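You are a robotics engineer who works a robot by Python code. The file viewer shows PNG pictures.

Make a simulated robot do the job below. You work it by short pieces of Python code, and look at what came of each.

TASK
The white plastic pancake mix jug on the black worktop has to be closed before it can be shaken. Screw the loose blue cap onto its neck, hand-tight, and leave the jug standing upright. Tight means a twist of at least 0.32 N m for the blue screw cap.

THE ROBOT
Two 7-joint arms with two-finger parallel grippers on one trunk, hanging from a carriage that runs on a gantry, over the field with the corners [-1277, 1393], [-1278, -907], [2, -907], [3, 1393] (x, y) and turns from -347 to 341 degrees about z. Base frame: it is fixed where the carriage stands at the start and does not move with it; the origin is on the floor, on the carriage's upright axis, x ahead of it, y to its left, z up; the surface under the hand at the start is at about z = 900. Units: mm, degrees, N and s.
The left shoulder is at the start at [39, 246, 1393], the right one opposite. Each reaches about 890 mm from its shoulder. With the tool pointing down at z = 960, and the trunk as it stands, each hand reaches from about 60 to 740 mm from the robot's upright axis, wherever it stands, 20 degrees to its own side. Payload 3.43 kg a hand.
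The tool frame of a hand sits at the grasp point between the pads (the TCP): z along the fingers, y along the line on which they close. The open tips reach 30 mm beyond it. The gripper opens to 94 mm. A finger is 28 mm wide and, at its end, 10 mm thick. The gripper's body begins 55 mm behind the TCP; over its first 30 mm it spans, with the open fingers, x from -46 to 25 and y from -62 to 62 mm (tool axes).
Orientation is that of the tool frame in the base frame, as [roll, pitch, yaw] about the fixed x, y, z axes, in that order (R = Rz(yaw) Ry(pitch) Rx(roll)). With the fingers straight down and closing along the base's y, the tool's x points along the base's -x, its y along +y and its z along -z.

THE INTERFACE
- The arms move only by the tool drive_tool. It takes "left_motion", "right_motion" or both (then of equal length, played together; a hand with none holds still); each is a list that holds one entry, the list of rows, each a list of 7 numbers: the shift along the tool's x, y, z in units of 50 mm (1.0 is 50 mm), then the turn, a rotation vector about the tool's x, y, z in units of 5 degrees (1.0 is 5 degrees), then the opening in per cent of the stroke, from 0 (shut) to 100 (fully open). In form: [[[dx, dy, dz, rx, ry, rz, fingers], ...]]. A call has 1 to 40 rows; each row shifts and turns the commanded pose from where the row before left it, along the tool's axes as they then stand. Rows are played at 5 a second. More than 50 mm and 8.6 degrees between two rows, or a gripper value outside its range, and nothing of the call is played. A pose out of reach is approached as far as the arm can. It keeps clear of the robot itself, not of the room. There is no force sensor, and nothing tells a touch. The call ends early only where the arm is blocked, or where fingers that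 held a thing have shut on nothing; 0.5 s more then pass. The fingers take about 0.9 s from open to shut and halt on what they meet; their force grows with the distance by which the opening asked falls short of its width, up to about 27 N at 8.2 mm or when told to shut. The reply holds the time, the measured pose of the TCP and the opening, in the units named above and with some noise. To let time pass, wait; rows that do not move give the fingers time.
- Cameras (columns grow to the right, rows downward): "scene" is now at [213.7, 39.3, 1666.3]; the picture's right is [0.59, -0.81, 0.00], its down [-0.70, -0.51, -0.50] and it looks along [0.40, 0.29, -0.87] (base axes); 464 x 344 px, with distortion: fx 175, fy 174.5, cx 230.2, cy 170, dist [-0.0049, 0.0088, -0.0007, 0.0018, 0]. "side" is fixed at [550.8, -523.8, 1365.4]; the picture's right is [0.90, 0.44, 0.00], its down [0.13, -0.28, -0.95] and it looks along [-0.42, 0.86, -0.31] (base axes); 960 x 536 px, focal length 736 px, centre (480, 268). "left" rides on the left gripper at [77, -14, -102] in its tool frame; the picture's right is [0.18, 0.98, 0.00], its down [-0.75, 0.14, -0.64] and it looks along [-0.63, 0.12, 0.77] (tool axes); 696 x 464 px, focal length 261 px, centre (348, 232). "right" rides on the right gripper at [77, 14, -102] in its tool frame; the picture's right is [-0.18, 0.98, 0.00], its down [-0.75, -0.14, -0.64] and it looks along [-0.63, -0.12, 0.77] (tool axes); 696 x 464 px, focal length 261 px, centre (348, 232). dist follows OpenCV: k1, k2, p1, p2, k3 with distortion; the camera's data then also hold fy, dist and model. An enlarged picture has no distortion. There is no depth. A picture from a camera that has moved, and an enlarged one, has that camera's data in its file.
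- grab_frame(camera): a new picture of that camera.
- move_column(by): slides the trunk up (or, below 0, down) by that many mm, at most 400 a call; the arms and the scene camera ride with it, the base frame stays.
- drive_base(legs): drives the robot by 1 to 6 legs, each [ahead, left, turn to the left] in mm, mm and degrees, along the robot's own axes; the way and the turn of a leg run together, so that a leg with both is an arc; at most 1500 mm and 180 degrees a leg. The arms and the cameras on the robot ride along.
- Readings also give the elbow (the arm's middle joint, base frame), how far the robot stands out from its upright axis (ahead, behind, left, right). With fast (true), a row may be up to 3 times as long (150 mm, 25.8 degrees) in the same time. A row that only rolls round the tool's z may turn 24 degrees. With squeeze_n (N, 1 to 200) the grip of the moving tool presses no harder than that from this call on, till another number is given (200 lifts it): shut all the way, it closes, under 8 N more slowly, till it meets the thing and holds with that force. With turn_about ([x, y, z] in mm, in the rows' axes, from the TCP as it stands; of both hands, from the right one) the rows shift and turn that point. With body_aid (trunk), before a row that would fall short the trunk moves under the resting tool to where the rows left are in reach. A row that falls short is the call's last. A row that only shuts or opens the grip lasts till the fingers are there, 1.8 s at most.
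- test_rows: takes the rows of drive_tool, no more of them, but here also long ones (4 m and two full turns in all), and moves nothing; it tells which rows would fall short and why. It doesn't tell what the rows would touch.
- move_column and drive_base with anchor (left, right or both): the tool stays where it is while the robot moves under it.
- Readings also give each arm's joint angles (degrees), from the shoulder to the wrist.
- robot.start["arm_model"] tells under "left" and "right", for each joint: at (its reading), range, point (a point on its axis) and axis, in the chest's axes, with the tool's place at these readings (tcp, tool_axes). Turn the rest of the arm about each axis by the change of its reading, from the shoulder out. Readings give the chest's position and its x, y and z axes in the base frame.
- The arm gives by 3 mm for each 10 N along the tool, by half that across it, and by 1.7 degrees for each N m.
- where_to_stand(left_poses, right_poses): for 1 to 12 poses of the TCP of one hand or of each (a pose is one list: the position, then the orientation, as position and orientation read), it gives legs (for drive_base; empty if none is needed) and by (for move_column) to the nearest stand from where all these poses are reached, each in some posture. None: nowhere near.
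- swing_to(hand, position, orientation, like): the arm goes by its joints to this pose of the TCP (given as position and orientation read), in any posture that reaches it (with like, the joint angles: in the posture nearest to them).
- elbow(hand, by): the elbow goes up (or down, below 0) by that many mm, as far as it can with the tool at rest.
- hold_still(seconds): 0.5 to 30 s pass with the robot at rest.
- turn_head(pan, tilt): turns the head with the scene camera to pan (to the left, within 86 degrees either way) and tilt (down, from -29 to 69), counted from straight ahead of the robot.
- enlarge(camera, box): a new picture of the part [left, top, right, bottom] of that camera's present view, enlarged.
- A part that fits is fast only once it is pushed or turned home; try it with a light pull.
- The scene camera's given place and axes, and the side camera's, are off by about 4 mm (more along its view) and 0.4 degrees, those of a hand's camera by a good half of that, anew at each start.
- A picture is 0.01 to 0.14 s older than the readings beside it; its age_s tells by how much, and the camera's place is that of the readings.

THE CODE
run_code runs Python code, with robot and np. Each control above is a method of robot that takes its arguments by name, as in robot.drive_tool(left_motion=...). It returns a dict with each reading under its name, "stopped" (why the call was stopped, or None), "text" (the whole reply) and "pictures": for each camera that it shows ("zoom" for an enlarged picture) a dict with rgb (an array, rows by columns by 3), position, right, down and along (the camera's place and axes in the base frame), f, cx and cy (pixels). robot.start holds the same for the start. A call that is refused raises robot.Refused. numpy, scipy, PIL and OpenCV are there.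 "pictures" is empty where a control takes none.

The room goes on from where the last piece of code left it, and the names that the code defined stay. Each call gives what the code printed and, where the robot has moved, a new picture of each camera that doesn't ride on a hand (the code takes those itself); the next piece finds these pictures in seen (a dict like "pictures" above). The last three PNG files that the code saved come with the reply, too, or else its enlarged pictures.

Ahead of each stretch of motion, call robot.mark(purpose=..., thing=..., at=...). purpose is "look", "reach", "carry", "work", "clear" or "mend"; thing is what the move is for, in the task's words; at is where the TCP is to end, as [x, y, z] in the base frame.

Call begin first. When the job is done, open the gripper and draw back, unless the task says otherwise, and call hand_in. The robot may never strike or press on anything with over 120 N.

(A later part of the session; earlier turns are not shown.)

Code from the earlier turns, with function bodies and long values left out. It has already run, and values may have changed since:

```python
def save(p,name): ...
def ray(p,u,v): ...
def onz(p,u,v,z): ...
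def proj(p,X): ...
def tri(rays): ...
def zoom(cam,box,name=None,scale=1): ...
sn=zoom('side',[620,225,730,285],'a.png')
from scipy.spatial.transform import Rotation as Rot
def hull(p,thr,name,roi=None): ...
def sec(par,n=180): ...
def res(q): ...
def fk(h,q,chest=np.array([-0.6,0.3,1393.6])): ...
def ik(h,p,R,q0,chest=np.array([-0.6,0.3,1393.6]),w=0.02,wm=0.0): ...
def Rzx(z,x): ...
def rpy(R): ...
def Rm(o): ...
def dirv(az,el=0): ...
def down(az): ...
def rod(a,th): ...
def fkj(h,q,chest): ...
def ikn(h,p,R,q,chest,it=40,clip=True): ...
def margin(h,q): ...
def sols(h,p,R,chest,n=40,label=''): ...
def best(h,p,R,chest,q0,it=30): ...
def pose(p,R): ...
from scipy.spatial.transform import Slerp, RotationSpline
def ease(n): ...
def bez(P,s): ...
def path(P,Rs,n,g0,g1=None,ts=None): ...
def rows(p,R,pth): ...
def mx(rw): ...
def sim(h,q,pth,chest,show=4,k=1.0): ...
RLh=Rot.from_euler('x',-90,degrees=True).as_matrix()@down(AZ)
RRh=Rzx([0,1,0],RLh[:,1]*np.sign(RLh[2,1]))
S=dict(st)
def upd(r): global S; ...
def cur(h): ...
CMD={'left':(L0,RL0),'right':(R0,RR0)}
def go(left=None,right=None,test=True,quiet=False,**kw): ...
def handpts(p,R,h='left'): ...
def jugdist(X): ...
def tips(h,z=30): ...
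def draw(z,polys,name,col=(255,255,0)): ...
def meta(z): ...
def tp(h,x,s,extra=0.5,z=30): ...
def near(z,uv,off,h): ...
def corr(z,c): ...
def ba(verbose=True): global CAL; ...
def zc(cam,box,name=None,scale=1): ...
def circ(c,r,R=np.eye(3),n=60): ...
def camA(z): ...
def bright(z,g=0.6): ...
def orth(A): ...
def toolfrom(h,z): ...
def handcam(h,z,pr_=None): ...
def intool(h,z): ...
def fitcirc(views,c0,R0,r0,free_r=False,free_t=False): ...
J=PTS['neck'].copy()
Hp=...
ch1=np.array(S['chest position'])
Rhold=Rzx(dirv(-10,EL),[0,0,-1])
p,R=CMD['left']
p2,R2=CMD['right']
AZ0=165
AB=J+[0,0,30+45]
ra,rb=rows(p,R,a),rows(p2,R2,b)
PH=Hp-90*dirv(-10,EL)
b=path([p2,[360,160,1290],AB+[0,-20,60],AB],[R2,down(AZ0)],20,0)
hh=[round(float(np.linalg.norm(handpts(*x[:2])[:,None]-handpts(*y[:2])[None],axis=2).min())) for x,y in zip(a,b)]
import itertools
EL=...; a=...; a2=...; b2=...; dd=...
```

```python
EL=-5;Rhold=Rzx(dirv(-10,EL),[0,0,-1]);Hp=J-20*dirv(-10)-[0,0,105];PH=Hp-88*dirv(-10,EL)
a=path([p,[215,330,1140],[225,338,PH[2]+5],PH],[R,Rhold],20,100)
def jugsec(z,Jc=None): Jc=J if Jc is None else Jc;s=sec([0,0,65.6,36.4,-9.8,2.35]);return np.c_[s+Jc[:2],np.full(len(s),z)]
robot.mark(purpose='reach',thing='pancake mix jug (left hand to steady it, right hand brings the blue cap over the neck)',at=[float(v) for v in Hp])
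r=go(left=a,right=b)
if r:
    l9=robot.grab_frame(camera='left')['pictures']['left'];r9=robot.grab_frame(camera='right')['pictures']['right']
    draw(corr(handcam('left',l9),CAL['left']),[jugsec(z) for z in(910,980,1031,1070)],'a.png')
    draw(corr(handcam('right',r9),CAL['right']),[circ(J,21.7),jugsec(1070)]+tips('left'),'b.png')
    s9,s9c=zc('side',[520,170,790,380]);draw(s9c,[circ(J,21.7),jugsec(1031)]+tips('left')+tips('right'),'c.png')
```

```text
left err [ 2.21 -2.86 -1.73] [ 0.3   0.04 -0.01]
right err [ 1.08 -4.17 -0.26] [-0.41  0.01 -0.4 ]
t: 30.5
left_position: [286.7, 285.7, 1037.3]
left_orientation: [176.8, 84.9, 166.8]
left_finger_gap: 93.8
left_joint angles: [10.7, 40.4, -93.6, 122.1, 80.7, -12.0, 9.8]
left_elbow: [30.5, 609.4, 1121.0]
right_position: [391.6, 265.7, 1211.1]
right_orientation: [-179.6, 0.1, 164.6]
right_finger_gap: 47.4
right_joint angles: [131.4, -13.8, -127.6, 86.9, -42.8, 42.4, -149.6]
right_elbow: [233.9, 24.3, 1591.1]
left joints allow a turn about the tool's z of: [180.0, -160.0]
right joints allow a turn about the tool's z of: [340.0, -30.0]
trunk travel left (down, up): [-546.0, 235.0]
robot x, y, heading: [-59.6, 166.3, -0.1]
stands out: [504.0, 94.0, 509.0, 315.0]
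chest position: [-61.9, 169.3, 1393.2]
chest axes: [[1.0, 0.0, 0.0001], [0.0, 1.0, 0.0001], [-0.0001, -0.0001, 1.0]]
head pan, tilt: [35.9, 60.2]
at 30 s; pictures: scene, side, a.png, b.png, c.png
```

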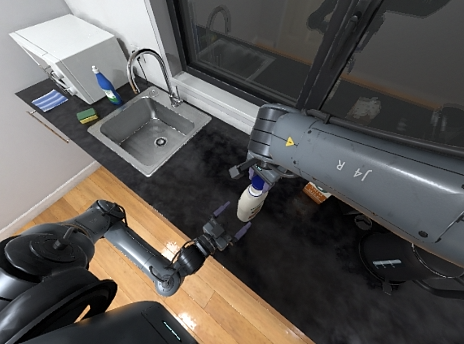

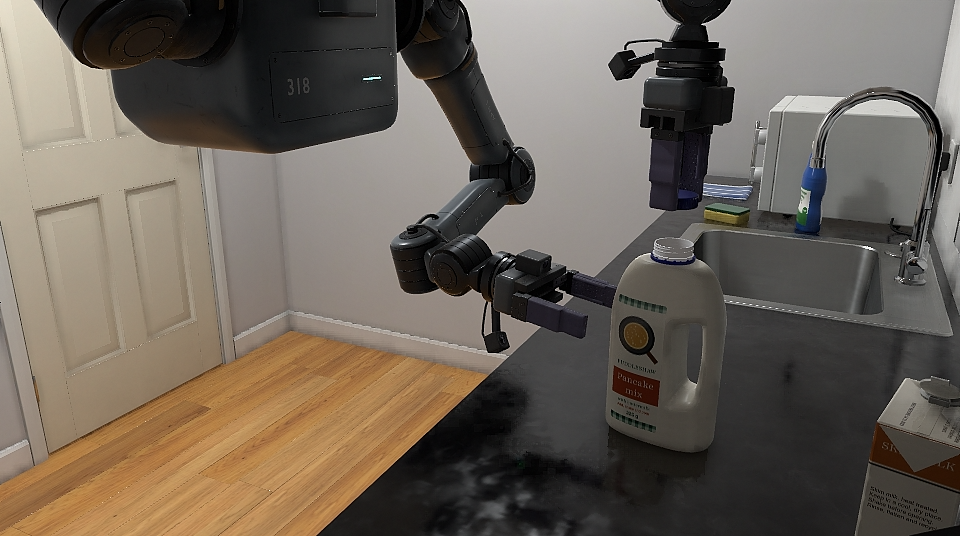

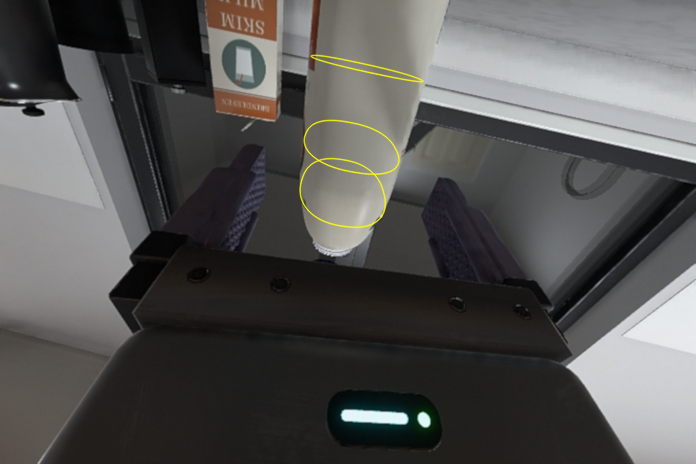

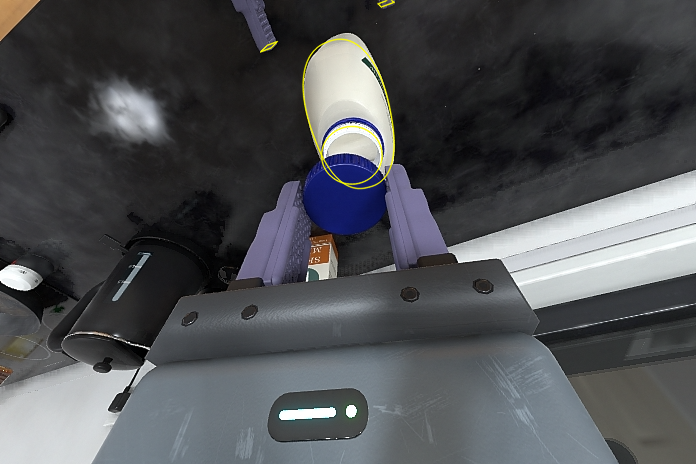

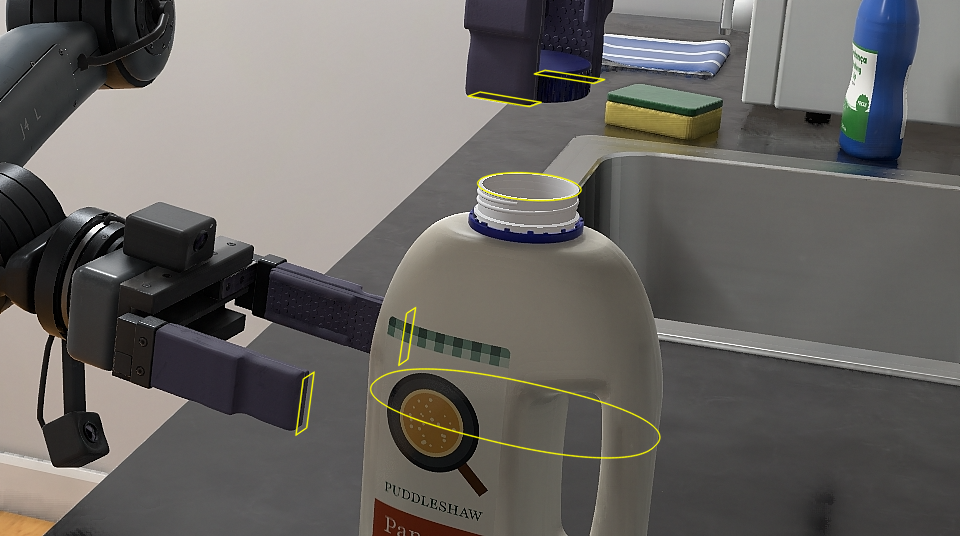

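```python
CMD['left']=(cur('left')[0],CMD['left'][1]);CMD['right']=cur('right')
Hp=J-21*dirv(-10)-[0,0,105]+[0,0.5,0]
robot.mark(purpose='reach',thing='pancake mix jug',at=[float(v) for v in Hp])
p,R=CMD['left']
r=go(left=path([p,PH+20*dirv(-10,EL),Hp],[R,R],8,100))
if r:
    l10,_=zc('left',[180,40,520,267]);r10,_=zc('right',[230,10,470,170])
    draw(bright(corr(handcam('left',l10),CAL['left'])),[jugsec(1031)]+tips('left'),'a.png')
    draw(corr(handcam('right',r10),CAL['right']),[circ(J,21.7),jugsec(1031)]+tips('left'),'b.png')
    s9,s9c=zc('side',[520,170,790,380]);draw(s9c,[circ(J,21.7),jugsec(1031)]+tips('left')+tips('right'),'c.png')
```

```text
left err [-0.14  2.49  0.94] [ 0.26  0.05 -0.21]
t: 32.5
left_position: [369.7, 276.5, 1032.3]
left_orientation: [177.2, 84.9, 167.0]
left_finger_gap: 93.8
left_joint angles: [9.6, 36.9, -76.6, 114.7, 64.1, -17.2, 15.7]
left_elbow: [33.6, 591.0, 1107.3]
right_position: [391.1, 265.9, 1210.9]
right_orientation: [-179.7, 0.0, 164.6]
right_finger_gap: 47.4
right_joint angles: [131.5, -13.7, -127.5, 87.0, -42.8, 42.5, -149.6]
right_elbow: [232.6, 24.4, 1590.0]
left joints allow a turn about the tool's z of: [190.0, -180.0]
trunk travel left (down, up): [-546.0, 235.0]
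robot x, y, heading: [-59.7, 166.3, -0.1]
stands out: [504.0, 94.0, 497.0, 315.0]
chest position: [-62.3, 168.1, 1392.0]
chest axes: [[1.0, 0.0001, -0.0001], [-0.0001, 1.0, 0.0001], [0.0001, -0.0001, 1.0]]
head pan, tilt: [35.9, 60.2]
at 32 s; pictures: scene, side, a.png, b.png, c.png
```

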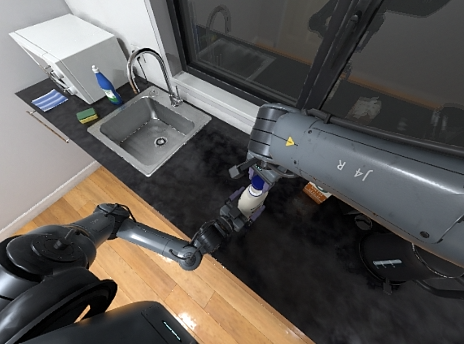

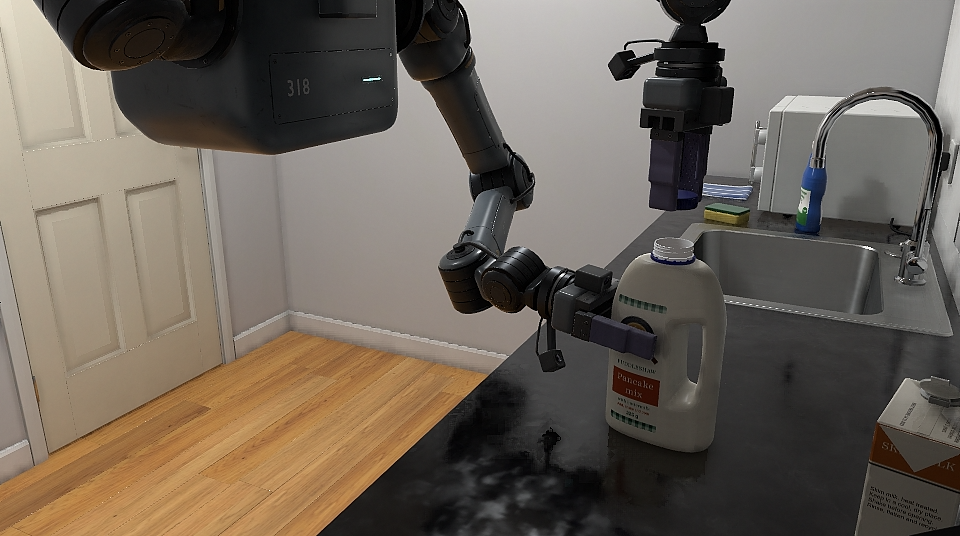

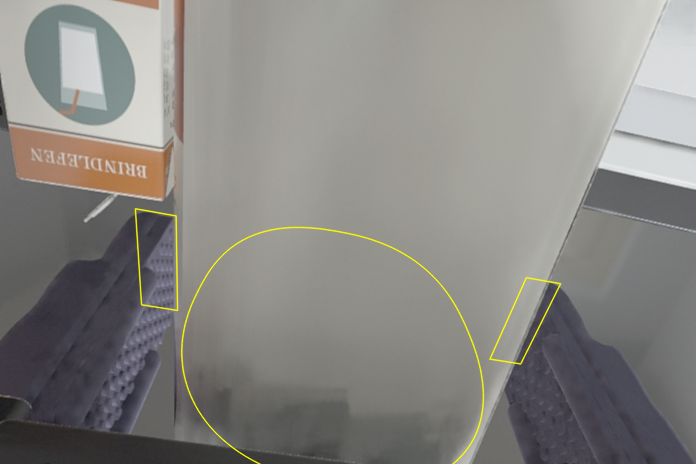

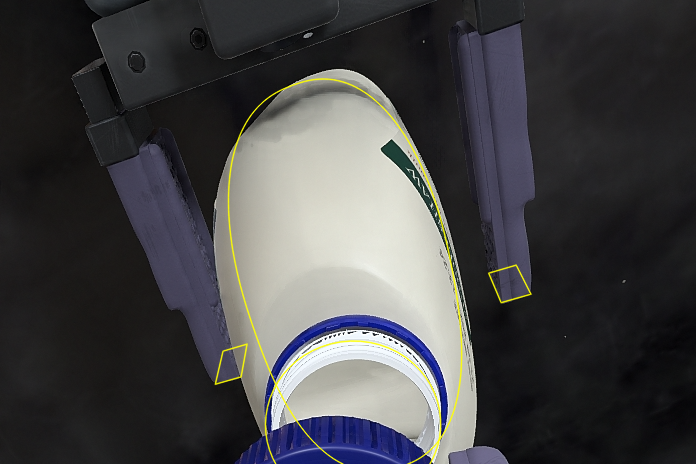

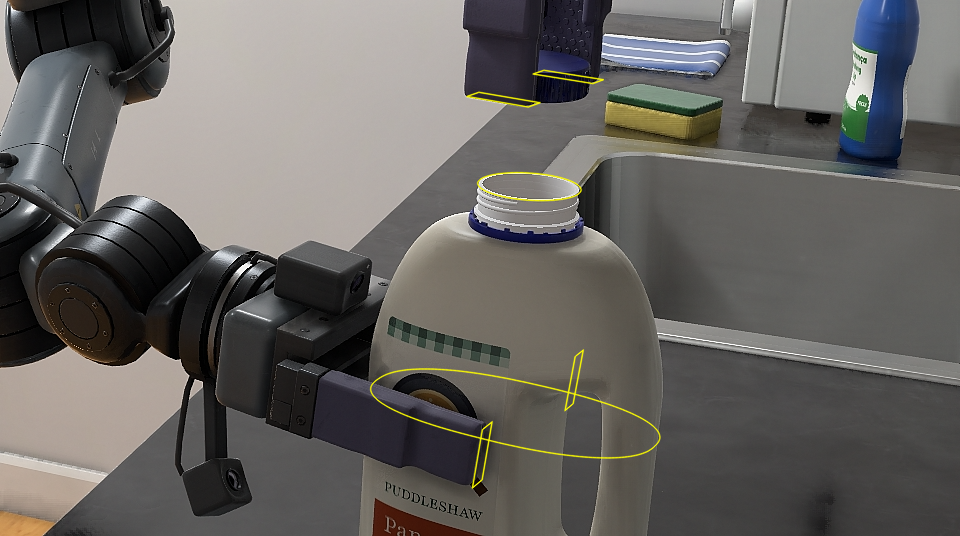

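```python
p,R=CMD['left'];T4=p+[-0.2,-2.0,0]
r=go(left=[(T4,R,92),(T4,R,86),(T4,R,0)],squeeze_n=20)
sn2,sn2c=zc('side',[600,180,760,270]);draw(bright(sn2c),[circ(J,21.7),circ(cur('right')[0]+cur('right')[1]@[0,0,30],24)]+tips('right'),'a.png')
r11,_=zc('right',[290,105,410,185]);draw(corr(handcam('right',r11),CAL['right']),[circ(J,21.7),circ(cur('right')[0]+cur('right')[1]@[0,0,30],24)],'b.png')
cs,csc=zc('scene',[225,160,295,213],None,2);draw(bright(csc,.8),[circ(J,21.7),circ(cur('right')[0]+cur('right')[1]@[0,0,30],24)]+tips('right'),'c.png')
```

```text
left err [-0.94  1.59  1.54] [ 0.33  0.03 -0.11]
t: 34.2
left_position: [368.7, 273.6, 1032.9]
left_orientation: [176.4, 84.9, 166.3]
left_finger_gap: 79.3
left_joint angles: [9.5, 36.5, -76.6, 114.6, 64.3, -17.1, 15.2]
left_elbow: [34.2, 589.8, 1107.7]
right_position: [391.3, 265.8, 1210.9]
right_orientation: [-179.7, 0.0, 164.6]
right_finger_gap: 47.4
right_joint angles: [131.4, -13.7, -127.5, 87.0, -42.8, 42.5, -149.6]
right_elbow: [232.6, 24.4, 1590.0]
left joints allow a turn about the tool's z of: [190.0, -180.0]
trunk travel left (down, up): [-546.0, 235.0]
robot x, y, heading: [-59.7, 166.3, -0.1]
stands out: [504.0, 94.0, 495.0, 315.0]
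chest position: [-62.1, 168.1, 1392.0]
chest axes: [[1.0, 0.0001, 0.0001], [-0.0001, 1.0, 0.0], [-0.0001, 0.0, 1.0]]
head pan, tilt: [35.9, 60.2]
at 34 s; pictures: scene, side, a.png, b.png, c.png
```

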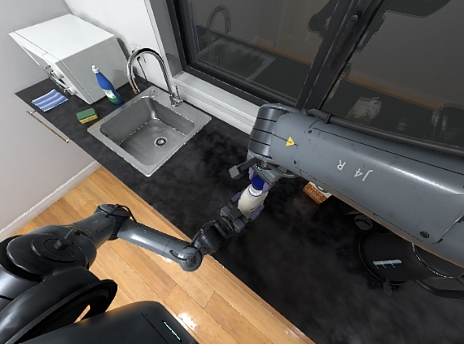

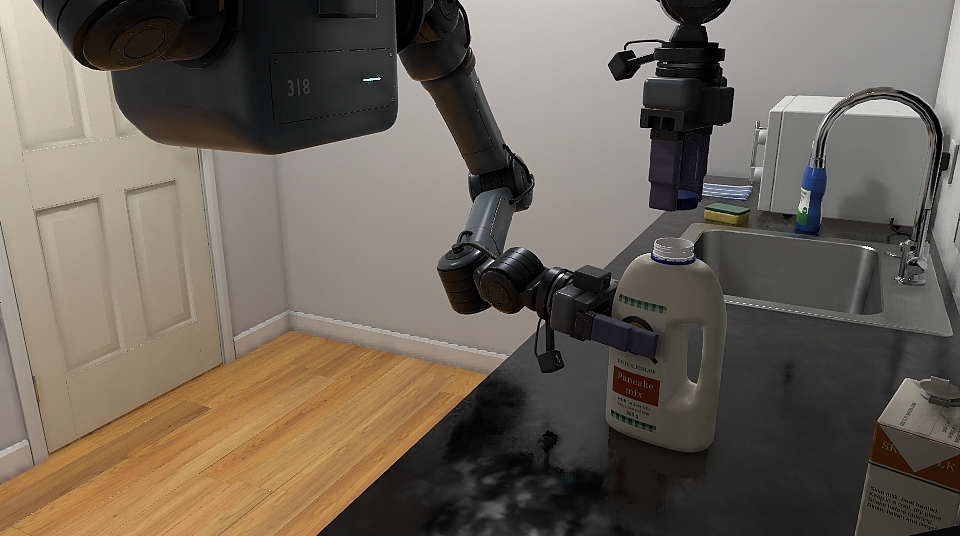

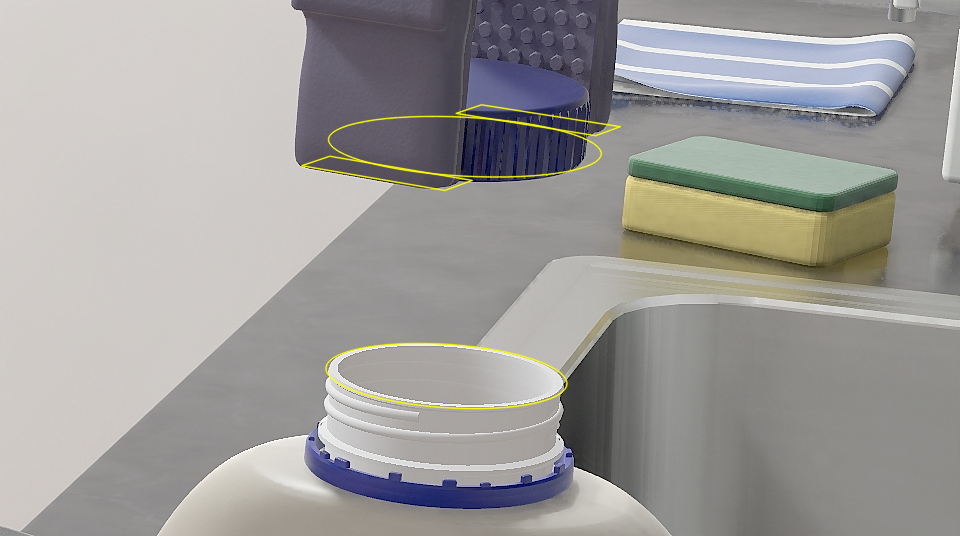

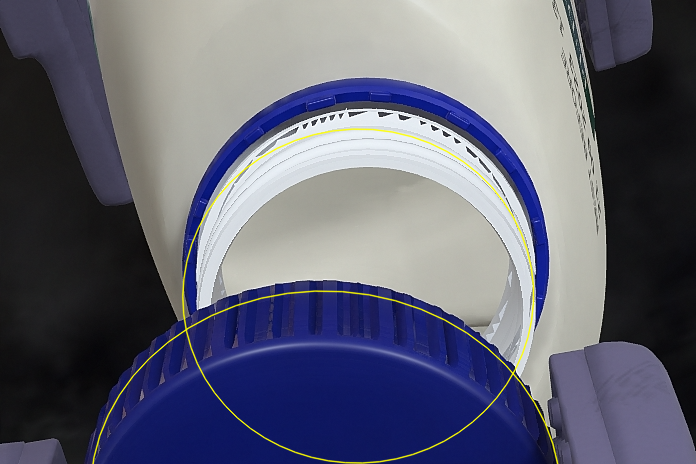

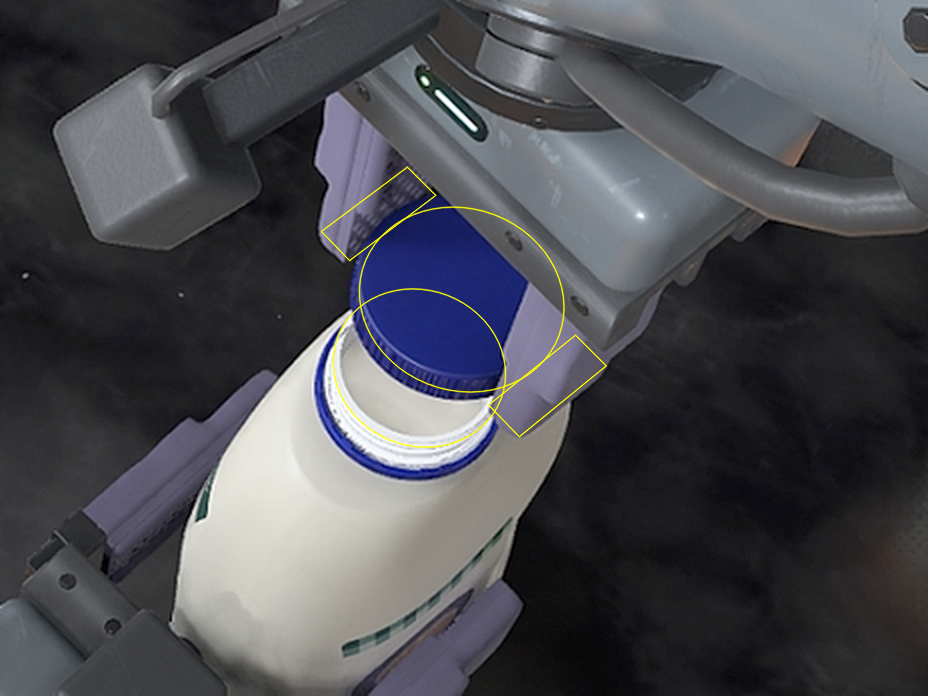

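```python
from scipy import ndimage as ndi
def blue(z):
    a=z['rgb'].astype(float);return (a[...,2]>1.45*(a[...,0]+a[...,1])/2+4)
pR,RR=cur('right')
# ring geometry from side view
snc=corr(sn,CAL['side'])
print('top',fitcirc([(snc,np.array([(301,155),(340,128),(440,117),(560,131),(644,176),(600,203),(500,211),(400,200),(330,180)],float))],J,np.eye(3),21.4))
for rr in (24.7,):
    print('ring bottom',fitcirc([(snc,np.array([(265,290),(300,322),(400,349),(500,359),(600,351),(657,322)],float))],J-[0,0,19],np.eye(3),rr))
zr=corr(handcam('right',r11),CAL['right'])
m=blue(r11);pts=[]
for u in range(205,540,20):
    v=np.argmax(m[:,u]);pts.append((u+.5,v))
pts+=[(np.argmax(m[v]),v+.5) for v in(240,270)]+[(696-np.argmax(m[v,::-1][100:])-100,v+.5) for v in(240,270)]
print(pts)
print('ring from hand',fitcirc([(zr,np.array(pts,float))],J-[0,0,19],np.eye(3),24.7))
print('inner from hand',fitcirc([(zr,np.array([(365,167),(218,280),(509,270),(260,208),(470,210)],float))],J,np.eye(3),19.7))
draw(snc,[circ(J,21.4),circ(J,19.7),circ(J-[0,0,19],24.7),circ(J-[0,0,15],24.7)],'a.png')
draw(zr,[circ(J,19.7),circ(J-[0,0,19],24.7),circ(pR+RR@[1.3,0,30.5],24),circ(pR+RR@[1.3,0,18.5],23.6)],'b.png',(255,0,0))
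draw(csc,[circ(J,19.7),circ(J-[0,0,19],24.7),circ(pR+RR@[1.3,0,30.5],24),circ(pR+RR@[1.3,0,18.5],23.6)],'c.png',(255,0,0))
```

```text
top (array([ 387.86,  282.17, 1132.83,    0.  ,    0.  ,    0.  ]), np.float64(0.05555539370537583))
ring bottom (array([ 388.26,  280.27, 1115.  ,    0.  ,    0.  ,    0.  ]), np.float64(0.05726628871780523))
[(205.5, np.int64(172)), (225.5, np.int64(143)), (245.5, np.int64(123)), (265.5, np.int64(108)), (285.5, np.int64(97)), (305.5, np.int64(88)), (325.5, np.int64(83)), (345.5, np.int64(79)), (365.5, np.int64(78)), (385.5, np.int64(79)), (405.5, np.int64(82)), (425.5, np.int64(87)), (445.5, np.int64(95)), (465.5, np.int64(106)), (485.5, np.int64(120)), (505.5, np.int64(140)), (525.5, np.int64(169)), (np.int64(184), 240.5), (np.int64(182), 270.5), (np.int64(548), 240.5), (np.int64(549), 270.5)]
ring from hand (array([ 393.77,  269.51, 1116.94,    0.  ,    0.  ,    0.  ]), np.float64(0.05568764773330421))
inner from hand (array([ 396.24,  268.03, 1126.13,    0.  ,    0.  ,    0.  ]), np.float64(0.07147842500976649))
at 34 s; pictures: a.png, b.png, c.png
```

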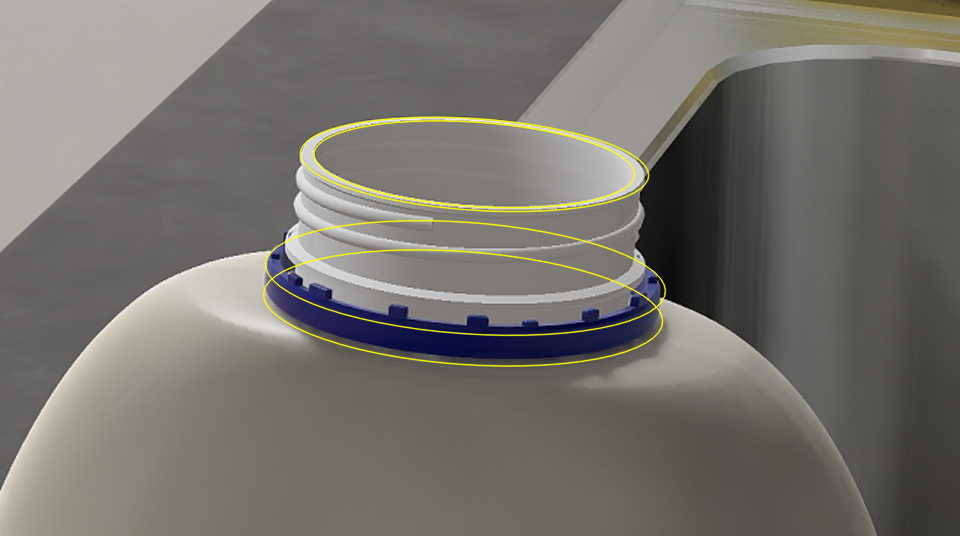

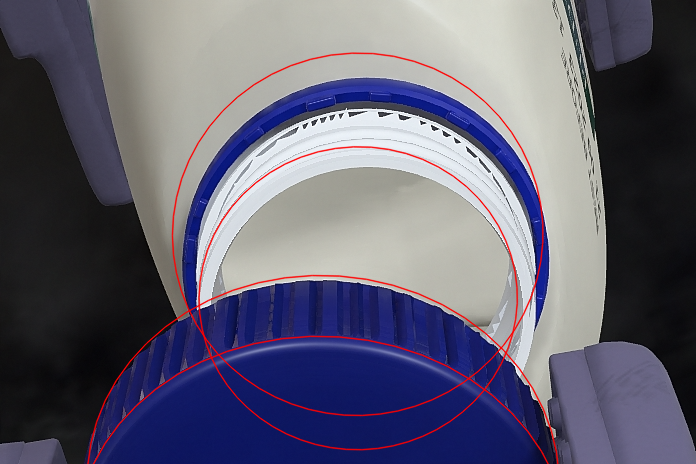

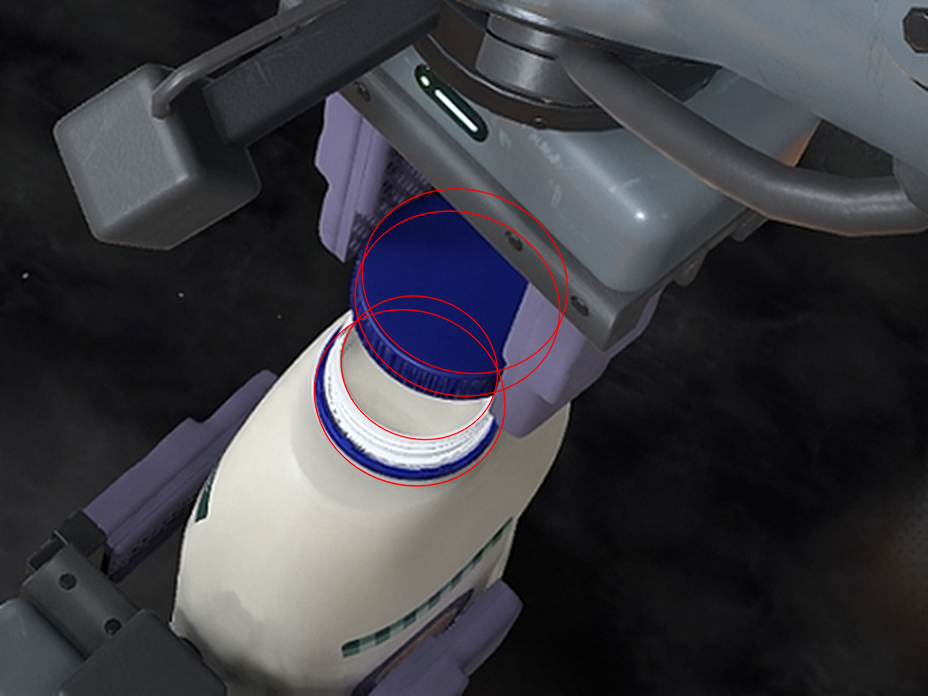

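```python
OFF=np.array([1.2,0,0])
CC=(pR+RR@[1.2,0,30])[:2]+[2.4,3.6];print(CC)
def cappose(az,z,c=None,g=0):
    R=down(az);return (np.r_[CC if c is None else c,z]-R@OFF,R,g)
AZ=178
T5,R5,_=cappose(AZ,1171)
robot.mark(purpose='carry',thing='blue cap',at=[float(v) for v in cappose(AZ,1161)[0]])
p,R=CMD['right']
r=go(right=path([p,T5+[0,0,15],T5],[R,R5],6,0))
def look(c=None):
    global sv,svc,rv,cv_,cvc
    pR,RR=cur('right');cap=[circ(pR+RR@[1.2,0,30.5],24)]
    sv,svc=zc('side',[615,210,735,277]);draw(bright(svc),[circ(J-[0,0,18.2],24.4)]+cap,'a.png',(255,0,0))
    rv,_=zc('right',[270,120,426,224]);draw(bright(corr(handcam('right',rv),CAL['right']),.8),[circ(np.r_[CC,J[2]-18.2],24.4)]+cap,'b.png',(255,0,0))
    cv_,cvc=zc('scene',[232,170,282,208],None,2);draw(bright(cvc,.8),[circ(J-[0,0,18.2],24.4)]+cap,'c.png',(255,0,0))
look()
```

```text
[392.5  269.57]
right err [ 0.4  -0.33 -1.2 ] [0.2  0.09 0.2 ]
t: 35.9
left_position: [368.8, 273.6, 1032.9]
left_orientation: [176.4, 84.9, 166.3]
left_finger_gap: 79.3
left_joint angles: [9.5, 36.5, -76.6, 114.6, 64.3, -17.1, 15.2]
left_elbow: [34.2, 589.8, 1107.7]
right_position: [394.1, 269.2, 1169.8]
right_orientation: [179.8, -0.1, 178.2]
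right_finger_gap: 47.4
right_joint angles: [128.4, -16.1, -131.7, 86.6, -37.2, 39.4, -160.4]
right_elbow: [239.7, 38.1, 1574.6]
right joints allow a turn about the tool's z of: [350.0, -20.0]
trunk travel left (down, up): [-546.0, 235.0]
robot x, y, heading: [-59.7, 166.3, -0.1]
stands out: [508.0, 94.0, 495.0, 317.0]
chest position: [-62.1, 168.1, 1392.0]
chest axes: [[1.0, 0.0001, 0.0], [-0.0001, 1.0, 0.0], [0.0, 0.0, 1.0]]
head pan, tilt: [35.9, 60.2]
at 36 s; pictures: scene, side, a.png, b.png, c.png
```

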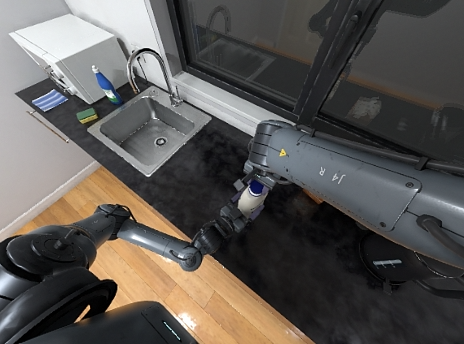

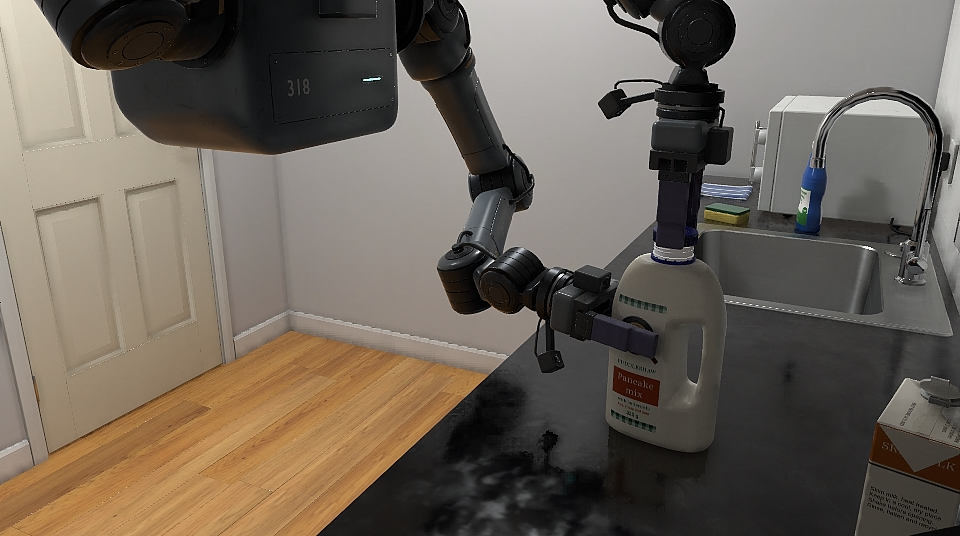

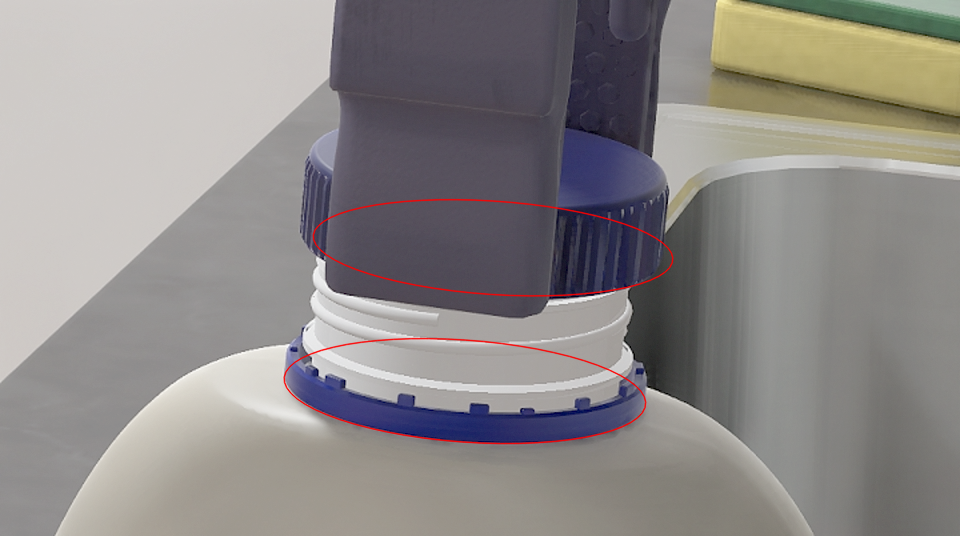

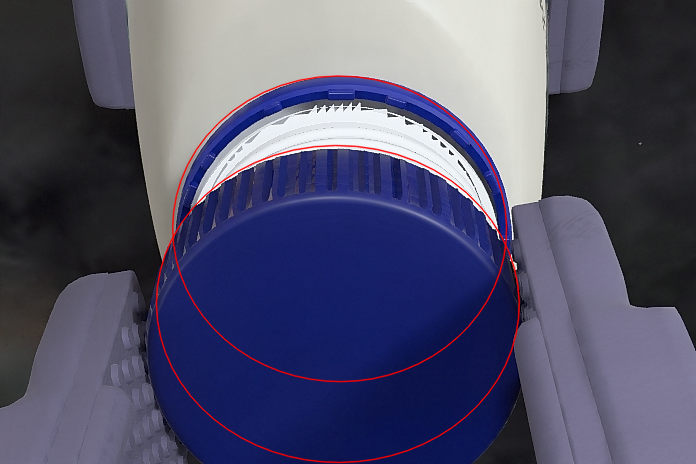

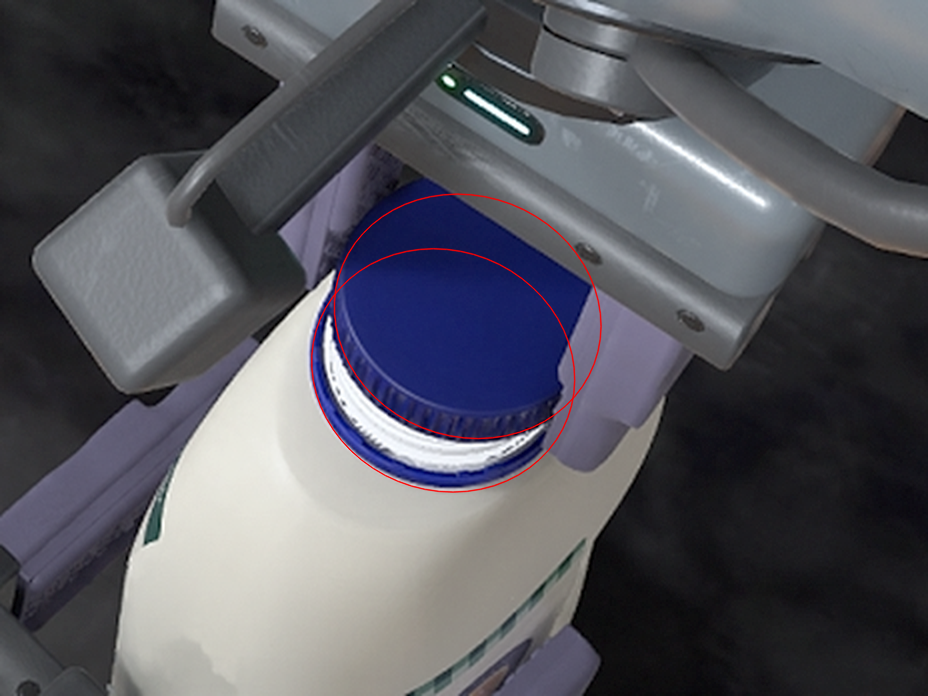

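```python
CC=CC+[-0.5,0.6]
p,R=CMD['right'];T6,R6,_=cappose(AZ,1161.5)
r=go(right=path([p,T6+[0,0,6],T6],[R,R6],4,0))
look()
```

```text
right err [-0.7   0.77 -0.1 ] [0.1 0.1 0.1]
t: 37.0
left_position: [368.8, 273.6, 1032.8]
left_orientation: [177.6, 85.0, 167.4]
left_finger_gap: 79.2
left_joint angles: [9.4, 36.5, -76.7, 114.6, 64.2, -17.1, 15.4]
left_elbow: [34.2, 589.8, 1107.7]
right_position: [392.5, 270.9, 1161.4]
right_orientation: [179.9, -0.1, 178.1]
right_finger_gap: 47.4
right_joint angles: [127.6, -16.6, -132.0, 86.4, -37.1, 38.8, -160.1]
right_elbow: [240.7, 43.5, 1569.1]
right joints allow a turn about the tool's z of: [350.0, -20.0]
trunk travel left (down, up): [-546.0, 235.0]
robot x, y, heading: [-59.7, 166.3, -0.1]
stands out: [508.0, 94.0, 495.0, 317.0]
chest position: [-61.9, 168.2, 1392.2]
chest axes: [[1.0, 0.0001, 0.0003], [-0.0001, 1.0, 0.0001], [-0.0003, -0.0001, 1.0]]
head pan, tilt: [35.9, 60.2]
at 37 s; pictures: scene, side, a.png, b.png, c.png
```

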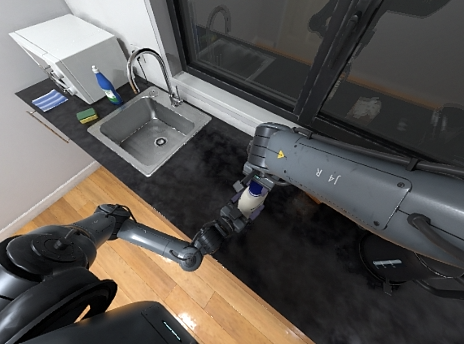

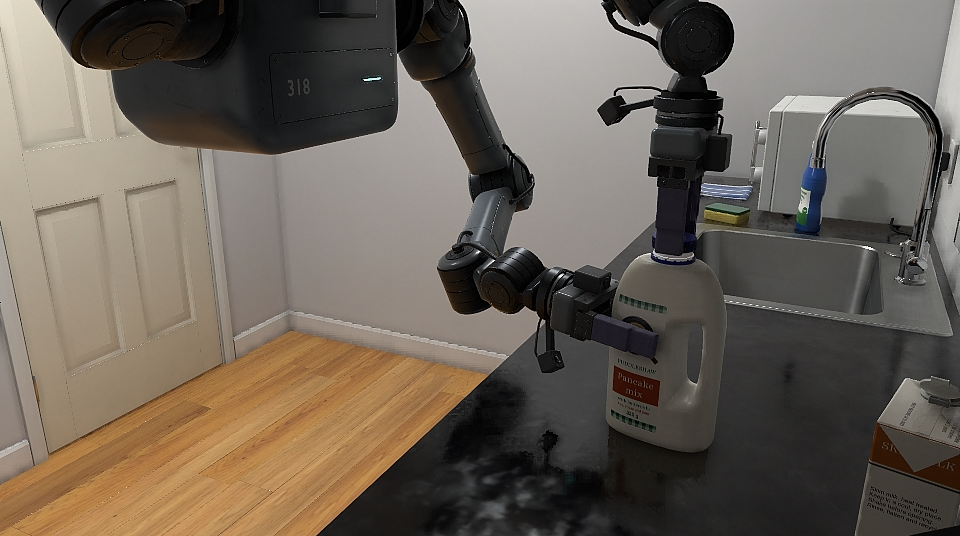

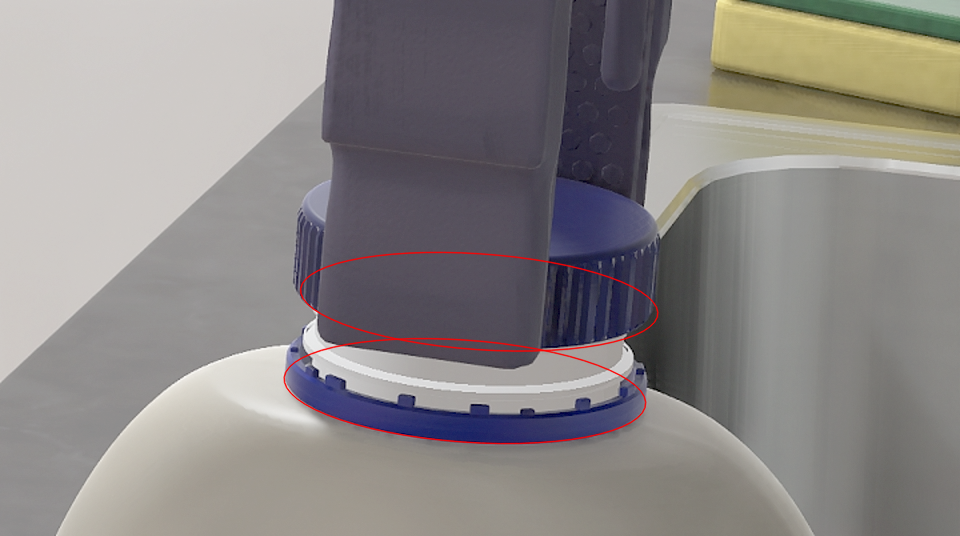

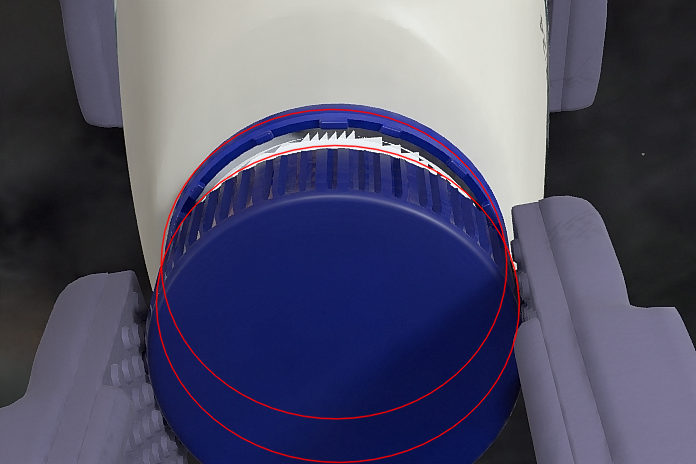

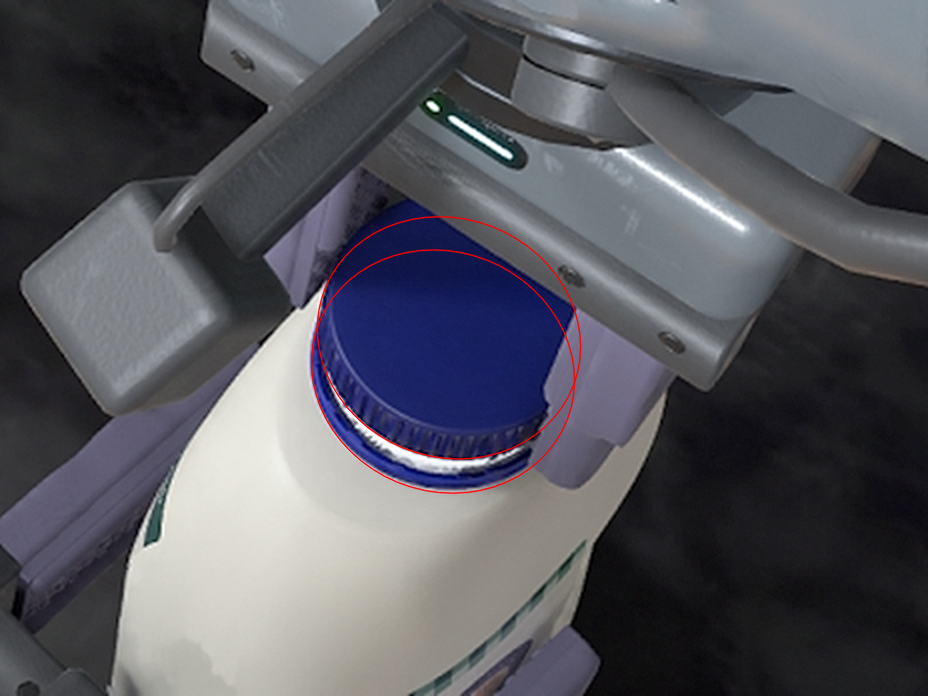

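```python
ZC=1161.5
def turn(deg,dz,n,g=0,**kw):
    global AZ,ZC
    pth=[cappose(AZ-deg*s,ZC-dz*s,g=g) for s in np.linspace(0,1,n+1)[1:]]
    r=go(right=pth,quiet=True,**kw)
    if r:
        AZ-=deg;ZC-=dz
        print('t',S['t'],'AZ',AZ,'ZC',ZC,S['right_position'],S['right_orientation'],S['right_finger_gap'],S['right_joint angles'],r['stopped'])
        print('left',S['left_position'],np.degrees(Rot.from_matrix(cur('left')[1]@CMD['left'][1].T).as_rotvec()),S['left_finger_gap'])
    return r
def look2():
    global sv,svc,rv,sw
    sv,svc=zc('side',[615,210,735,277]);draw(bright(svc),[circ(J-[0,0,18.2],24.4)],'a.png',(255,0,0))
    rv,_=zc('right',[270,120,426,224]);draw(bright(rv,.8),[],'b.png')
robot.mark(purpose='work',thing='blue cap (screw it onto the jug)',at=[float(v) for v in np.r_[CC,1157]])
turn(136,2.2,16);look2()
```

```text
right err [0.19 0.34 1.8 ] [ 0.14 -0.01  0.1 ]
t 40.9 AZ 42 ZC 1159.3 [391.3, 269.7, 1161.1] [-179.9, -0.1, 42.1] 47.4 [110.1, -8.7, -109.6, 80.2, -70.7, 23.4, -42.6] None
left [369.0, 273.7, 1032.8] [ 0.16 -0.13 -0.31] 79.3
at 41 s; pictures: scene, side, a.png, b.png
```

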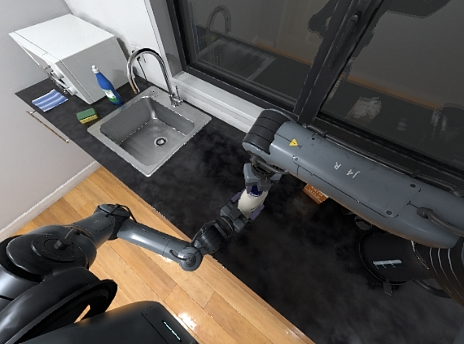

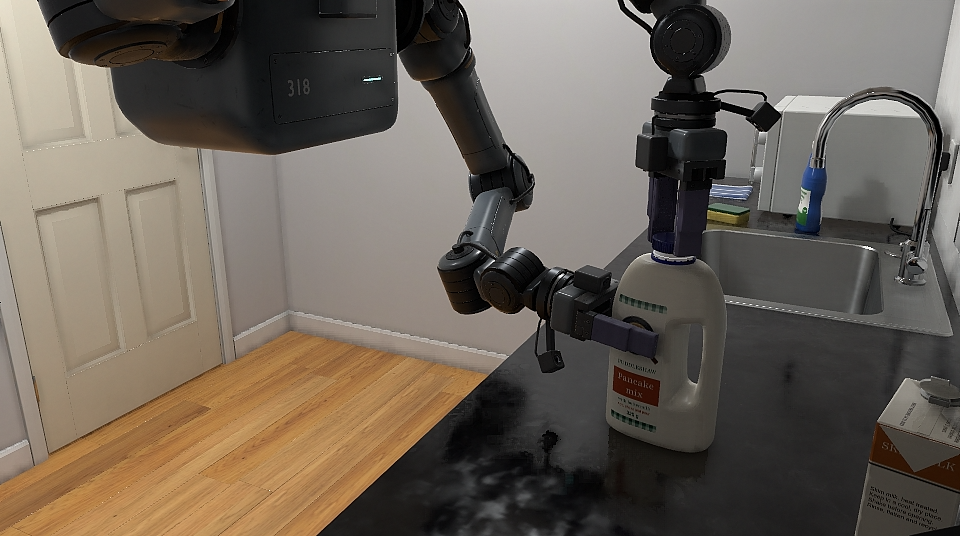

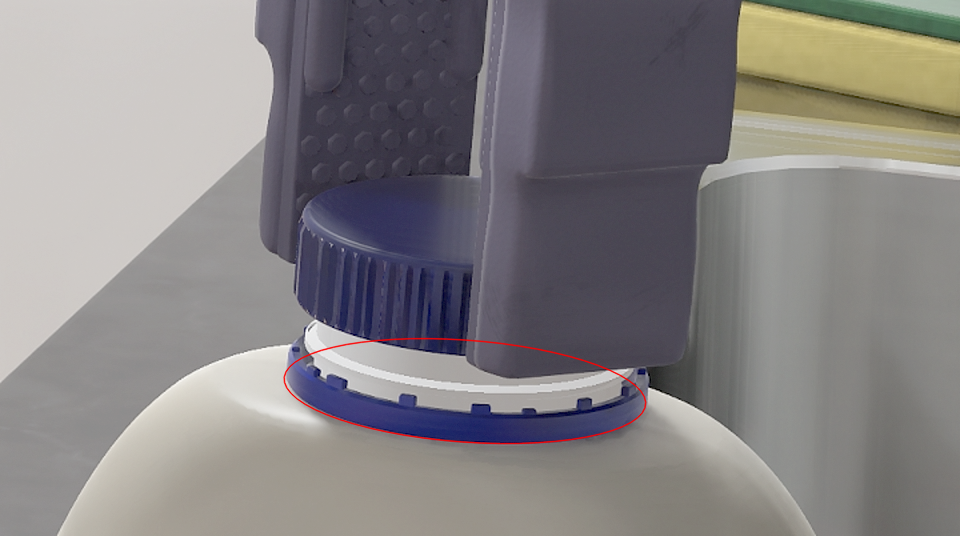

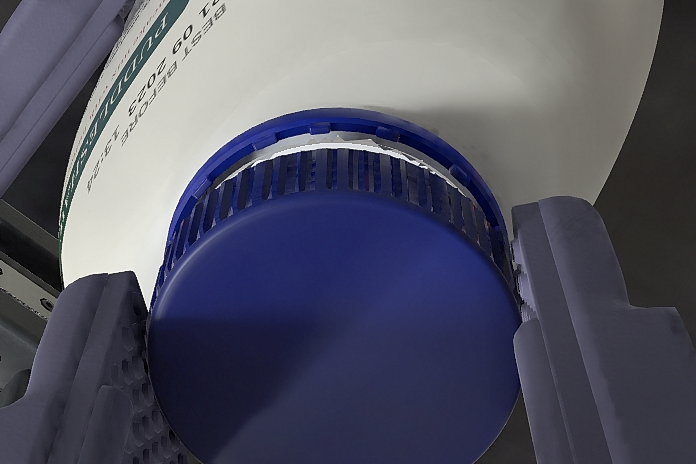

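```python
rv0=rv;sv0=sv
turn(102,1.0,12);look2()
```

```text
right err [-1.3  -0.21  2.6 ] [ 0.14 -0.04  0.1 ]
t 43.6 AZ -60 ZC 1158.3 [390.1, 271.0, 1160.9] [-179.9, 0.1, -59.9] 47.4 [108.6, -8.8, -108.0, 79.0, -72.7, 21.9, 58.2] None
left [369.4, 273.4, 1032.4] [ 0.18 -0.04 -0.21] 79.3
at 44 s; pictures: scene, side, a.png, b.png
```

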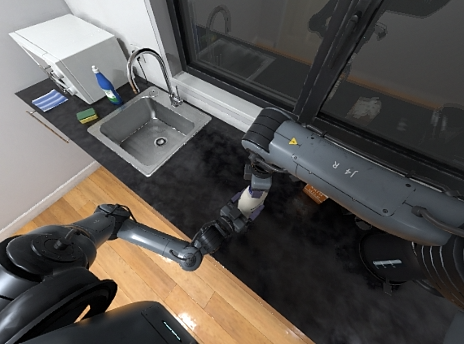

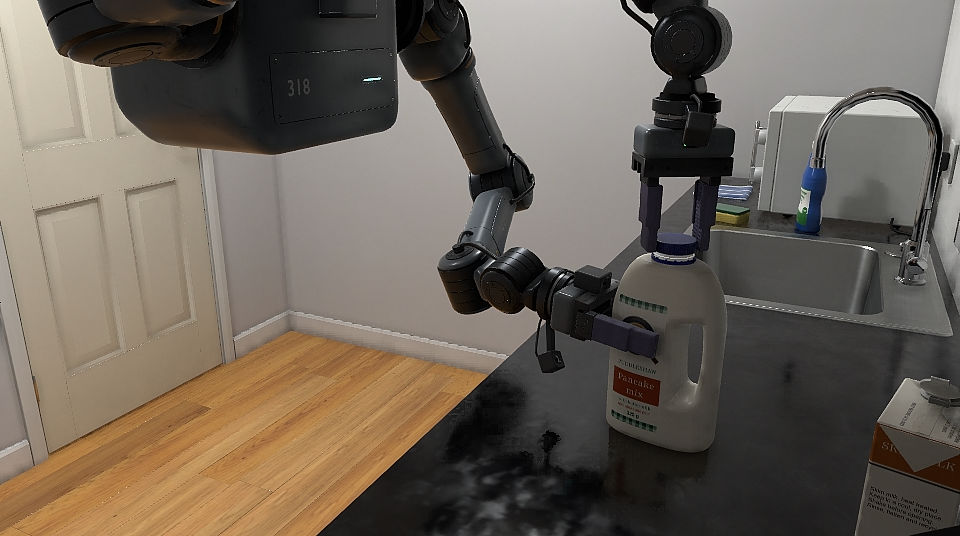

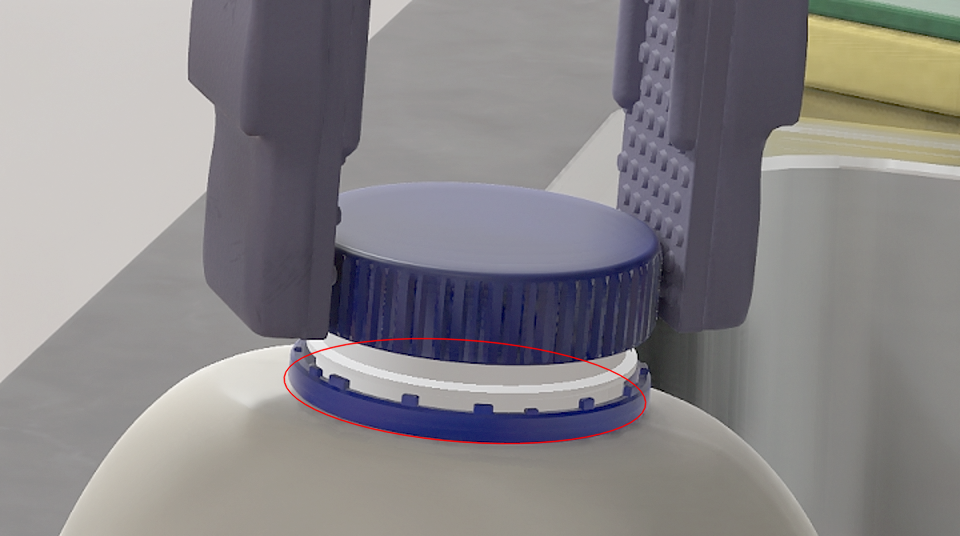

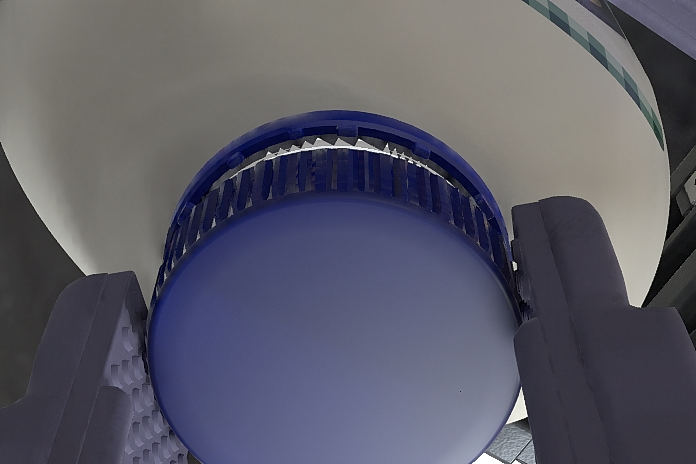

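```python
rv1=rv;sv1=sv
CC=CC+[-0.4,0]
turn(102,0.7,12);look2()
```

```text
right err [ 0.36 -0.64  1.3 ] [ 0.13 -0.06 -0.1 ]
t 46.4 AZ -162 ZC 1157.6 [393.1, 269.9, 1158.9] [179.9, 0.1, -162.1] 47.4 [108.1, -8.6, -107.9, 78.9, -72.9, 21.3, 160.1] None
left [369.3, 273.1, 1032.5] [ 0.32 -0.07 -0.11] 79.3
at 46 s; pictures: scene, side, a.png, b.png
```

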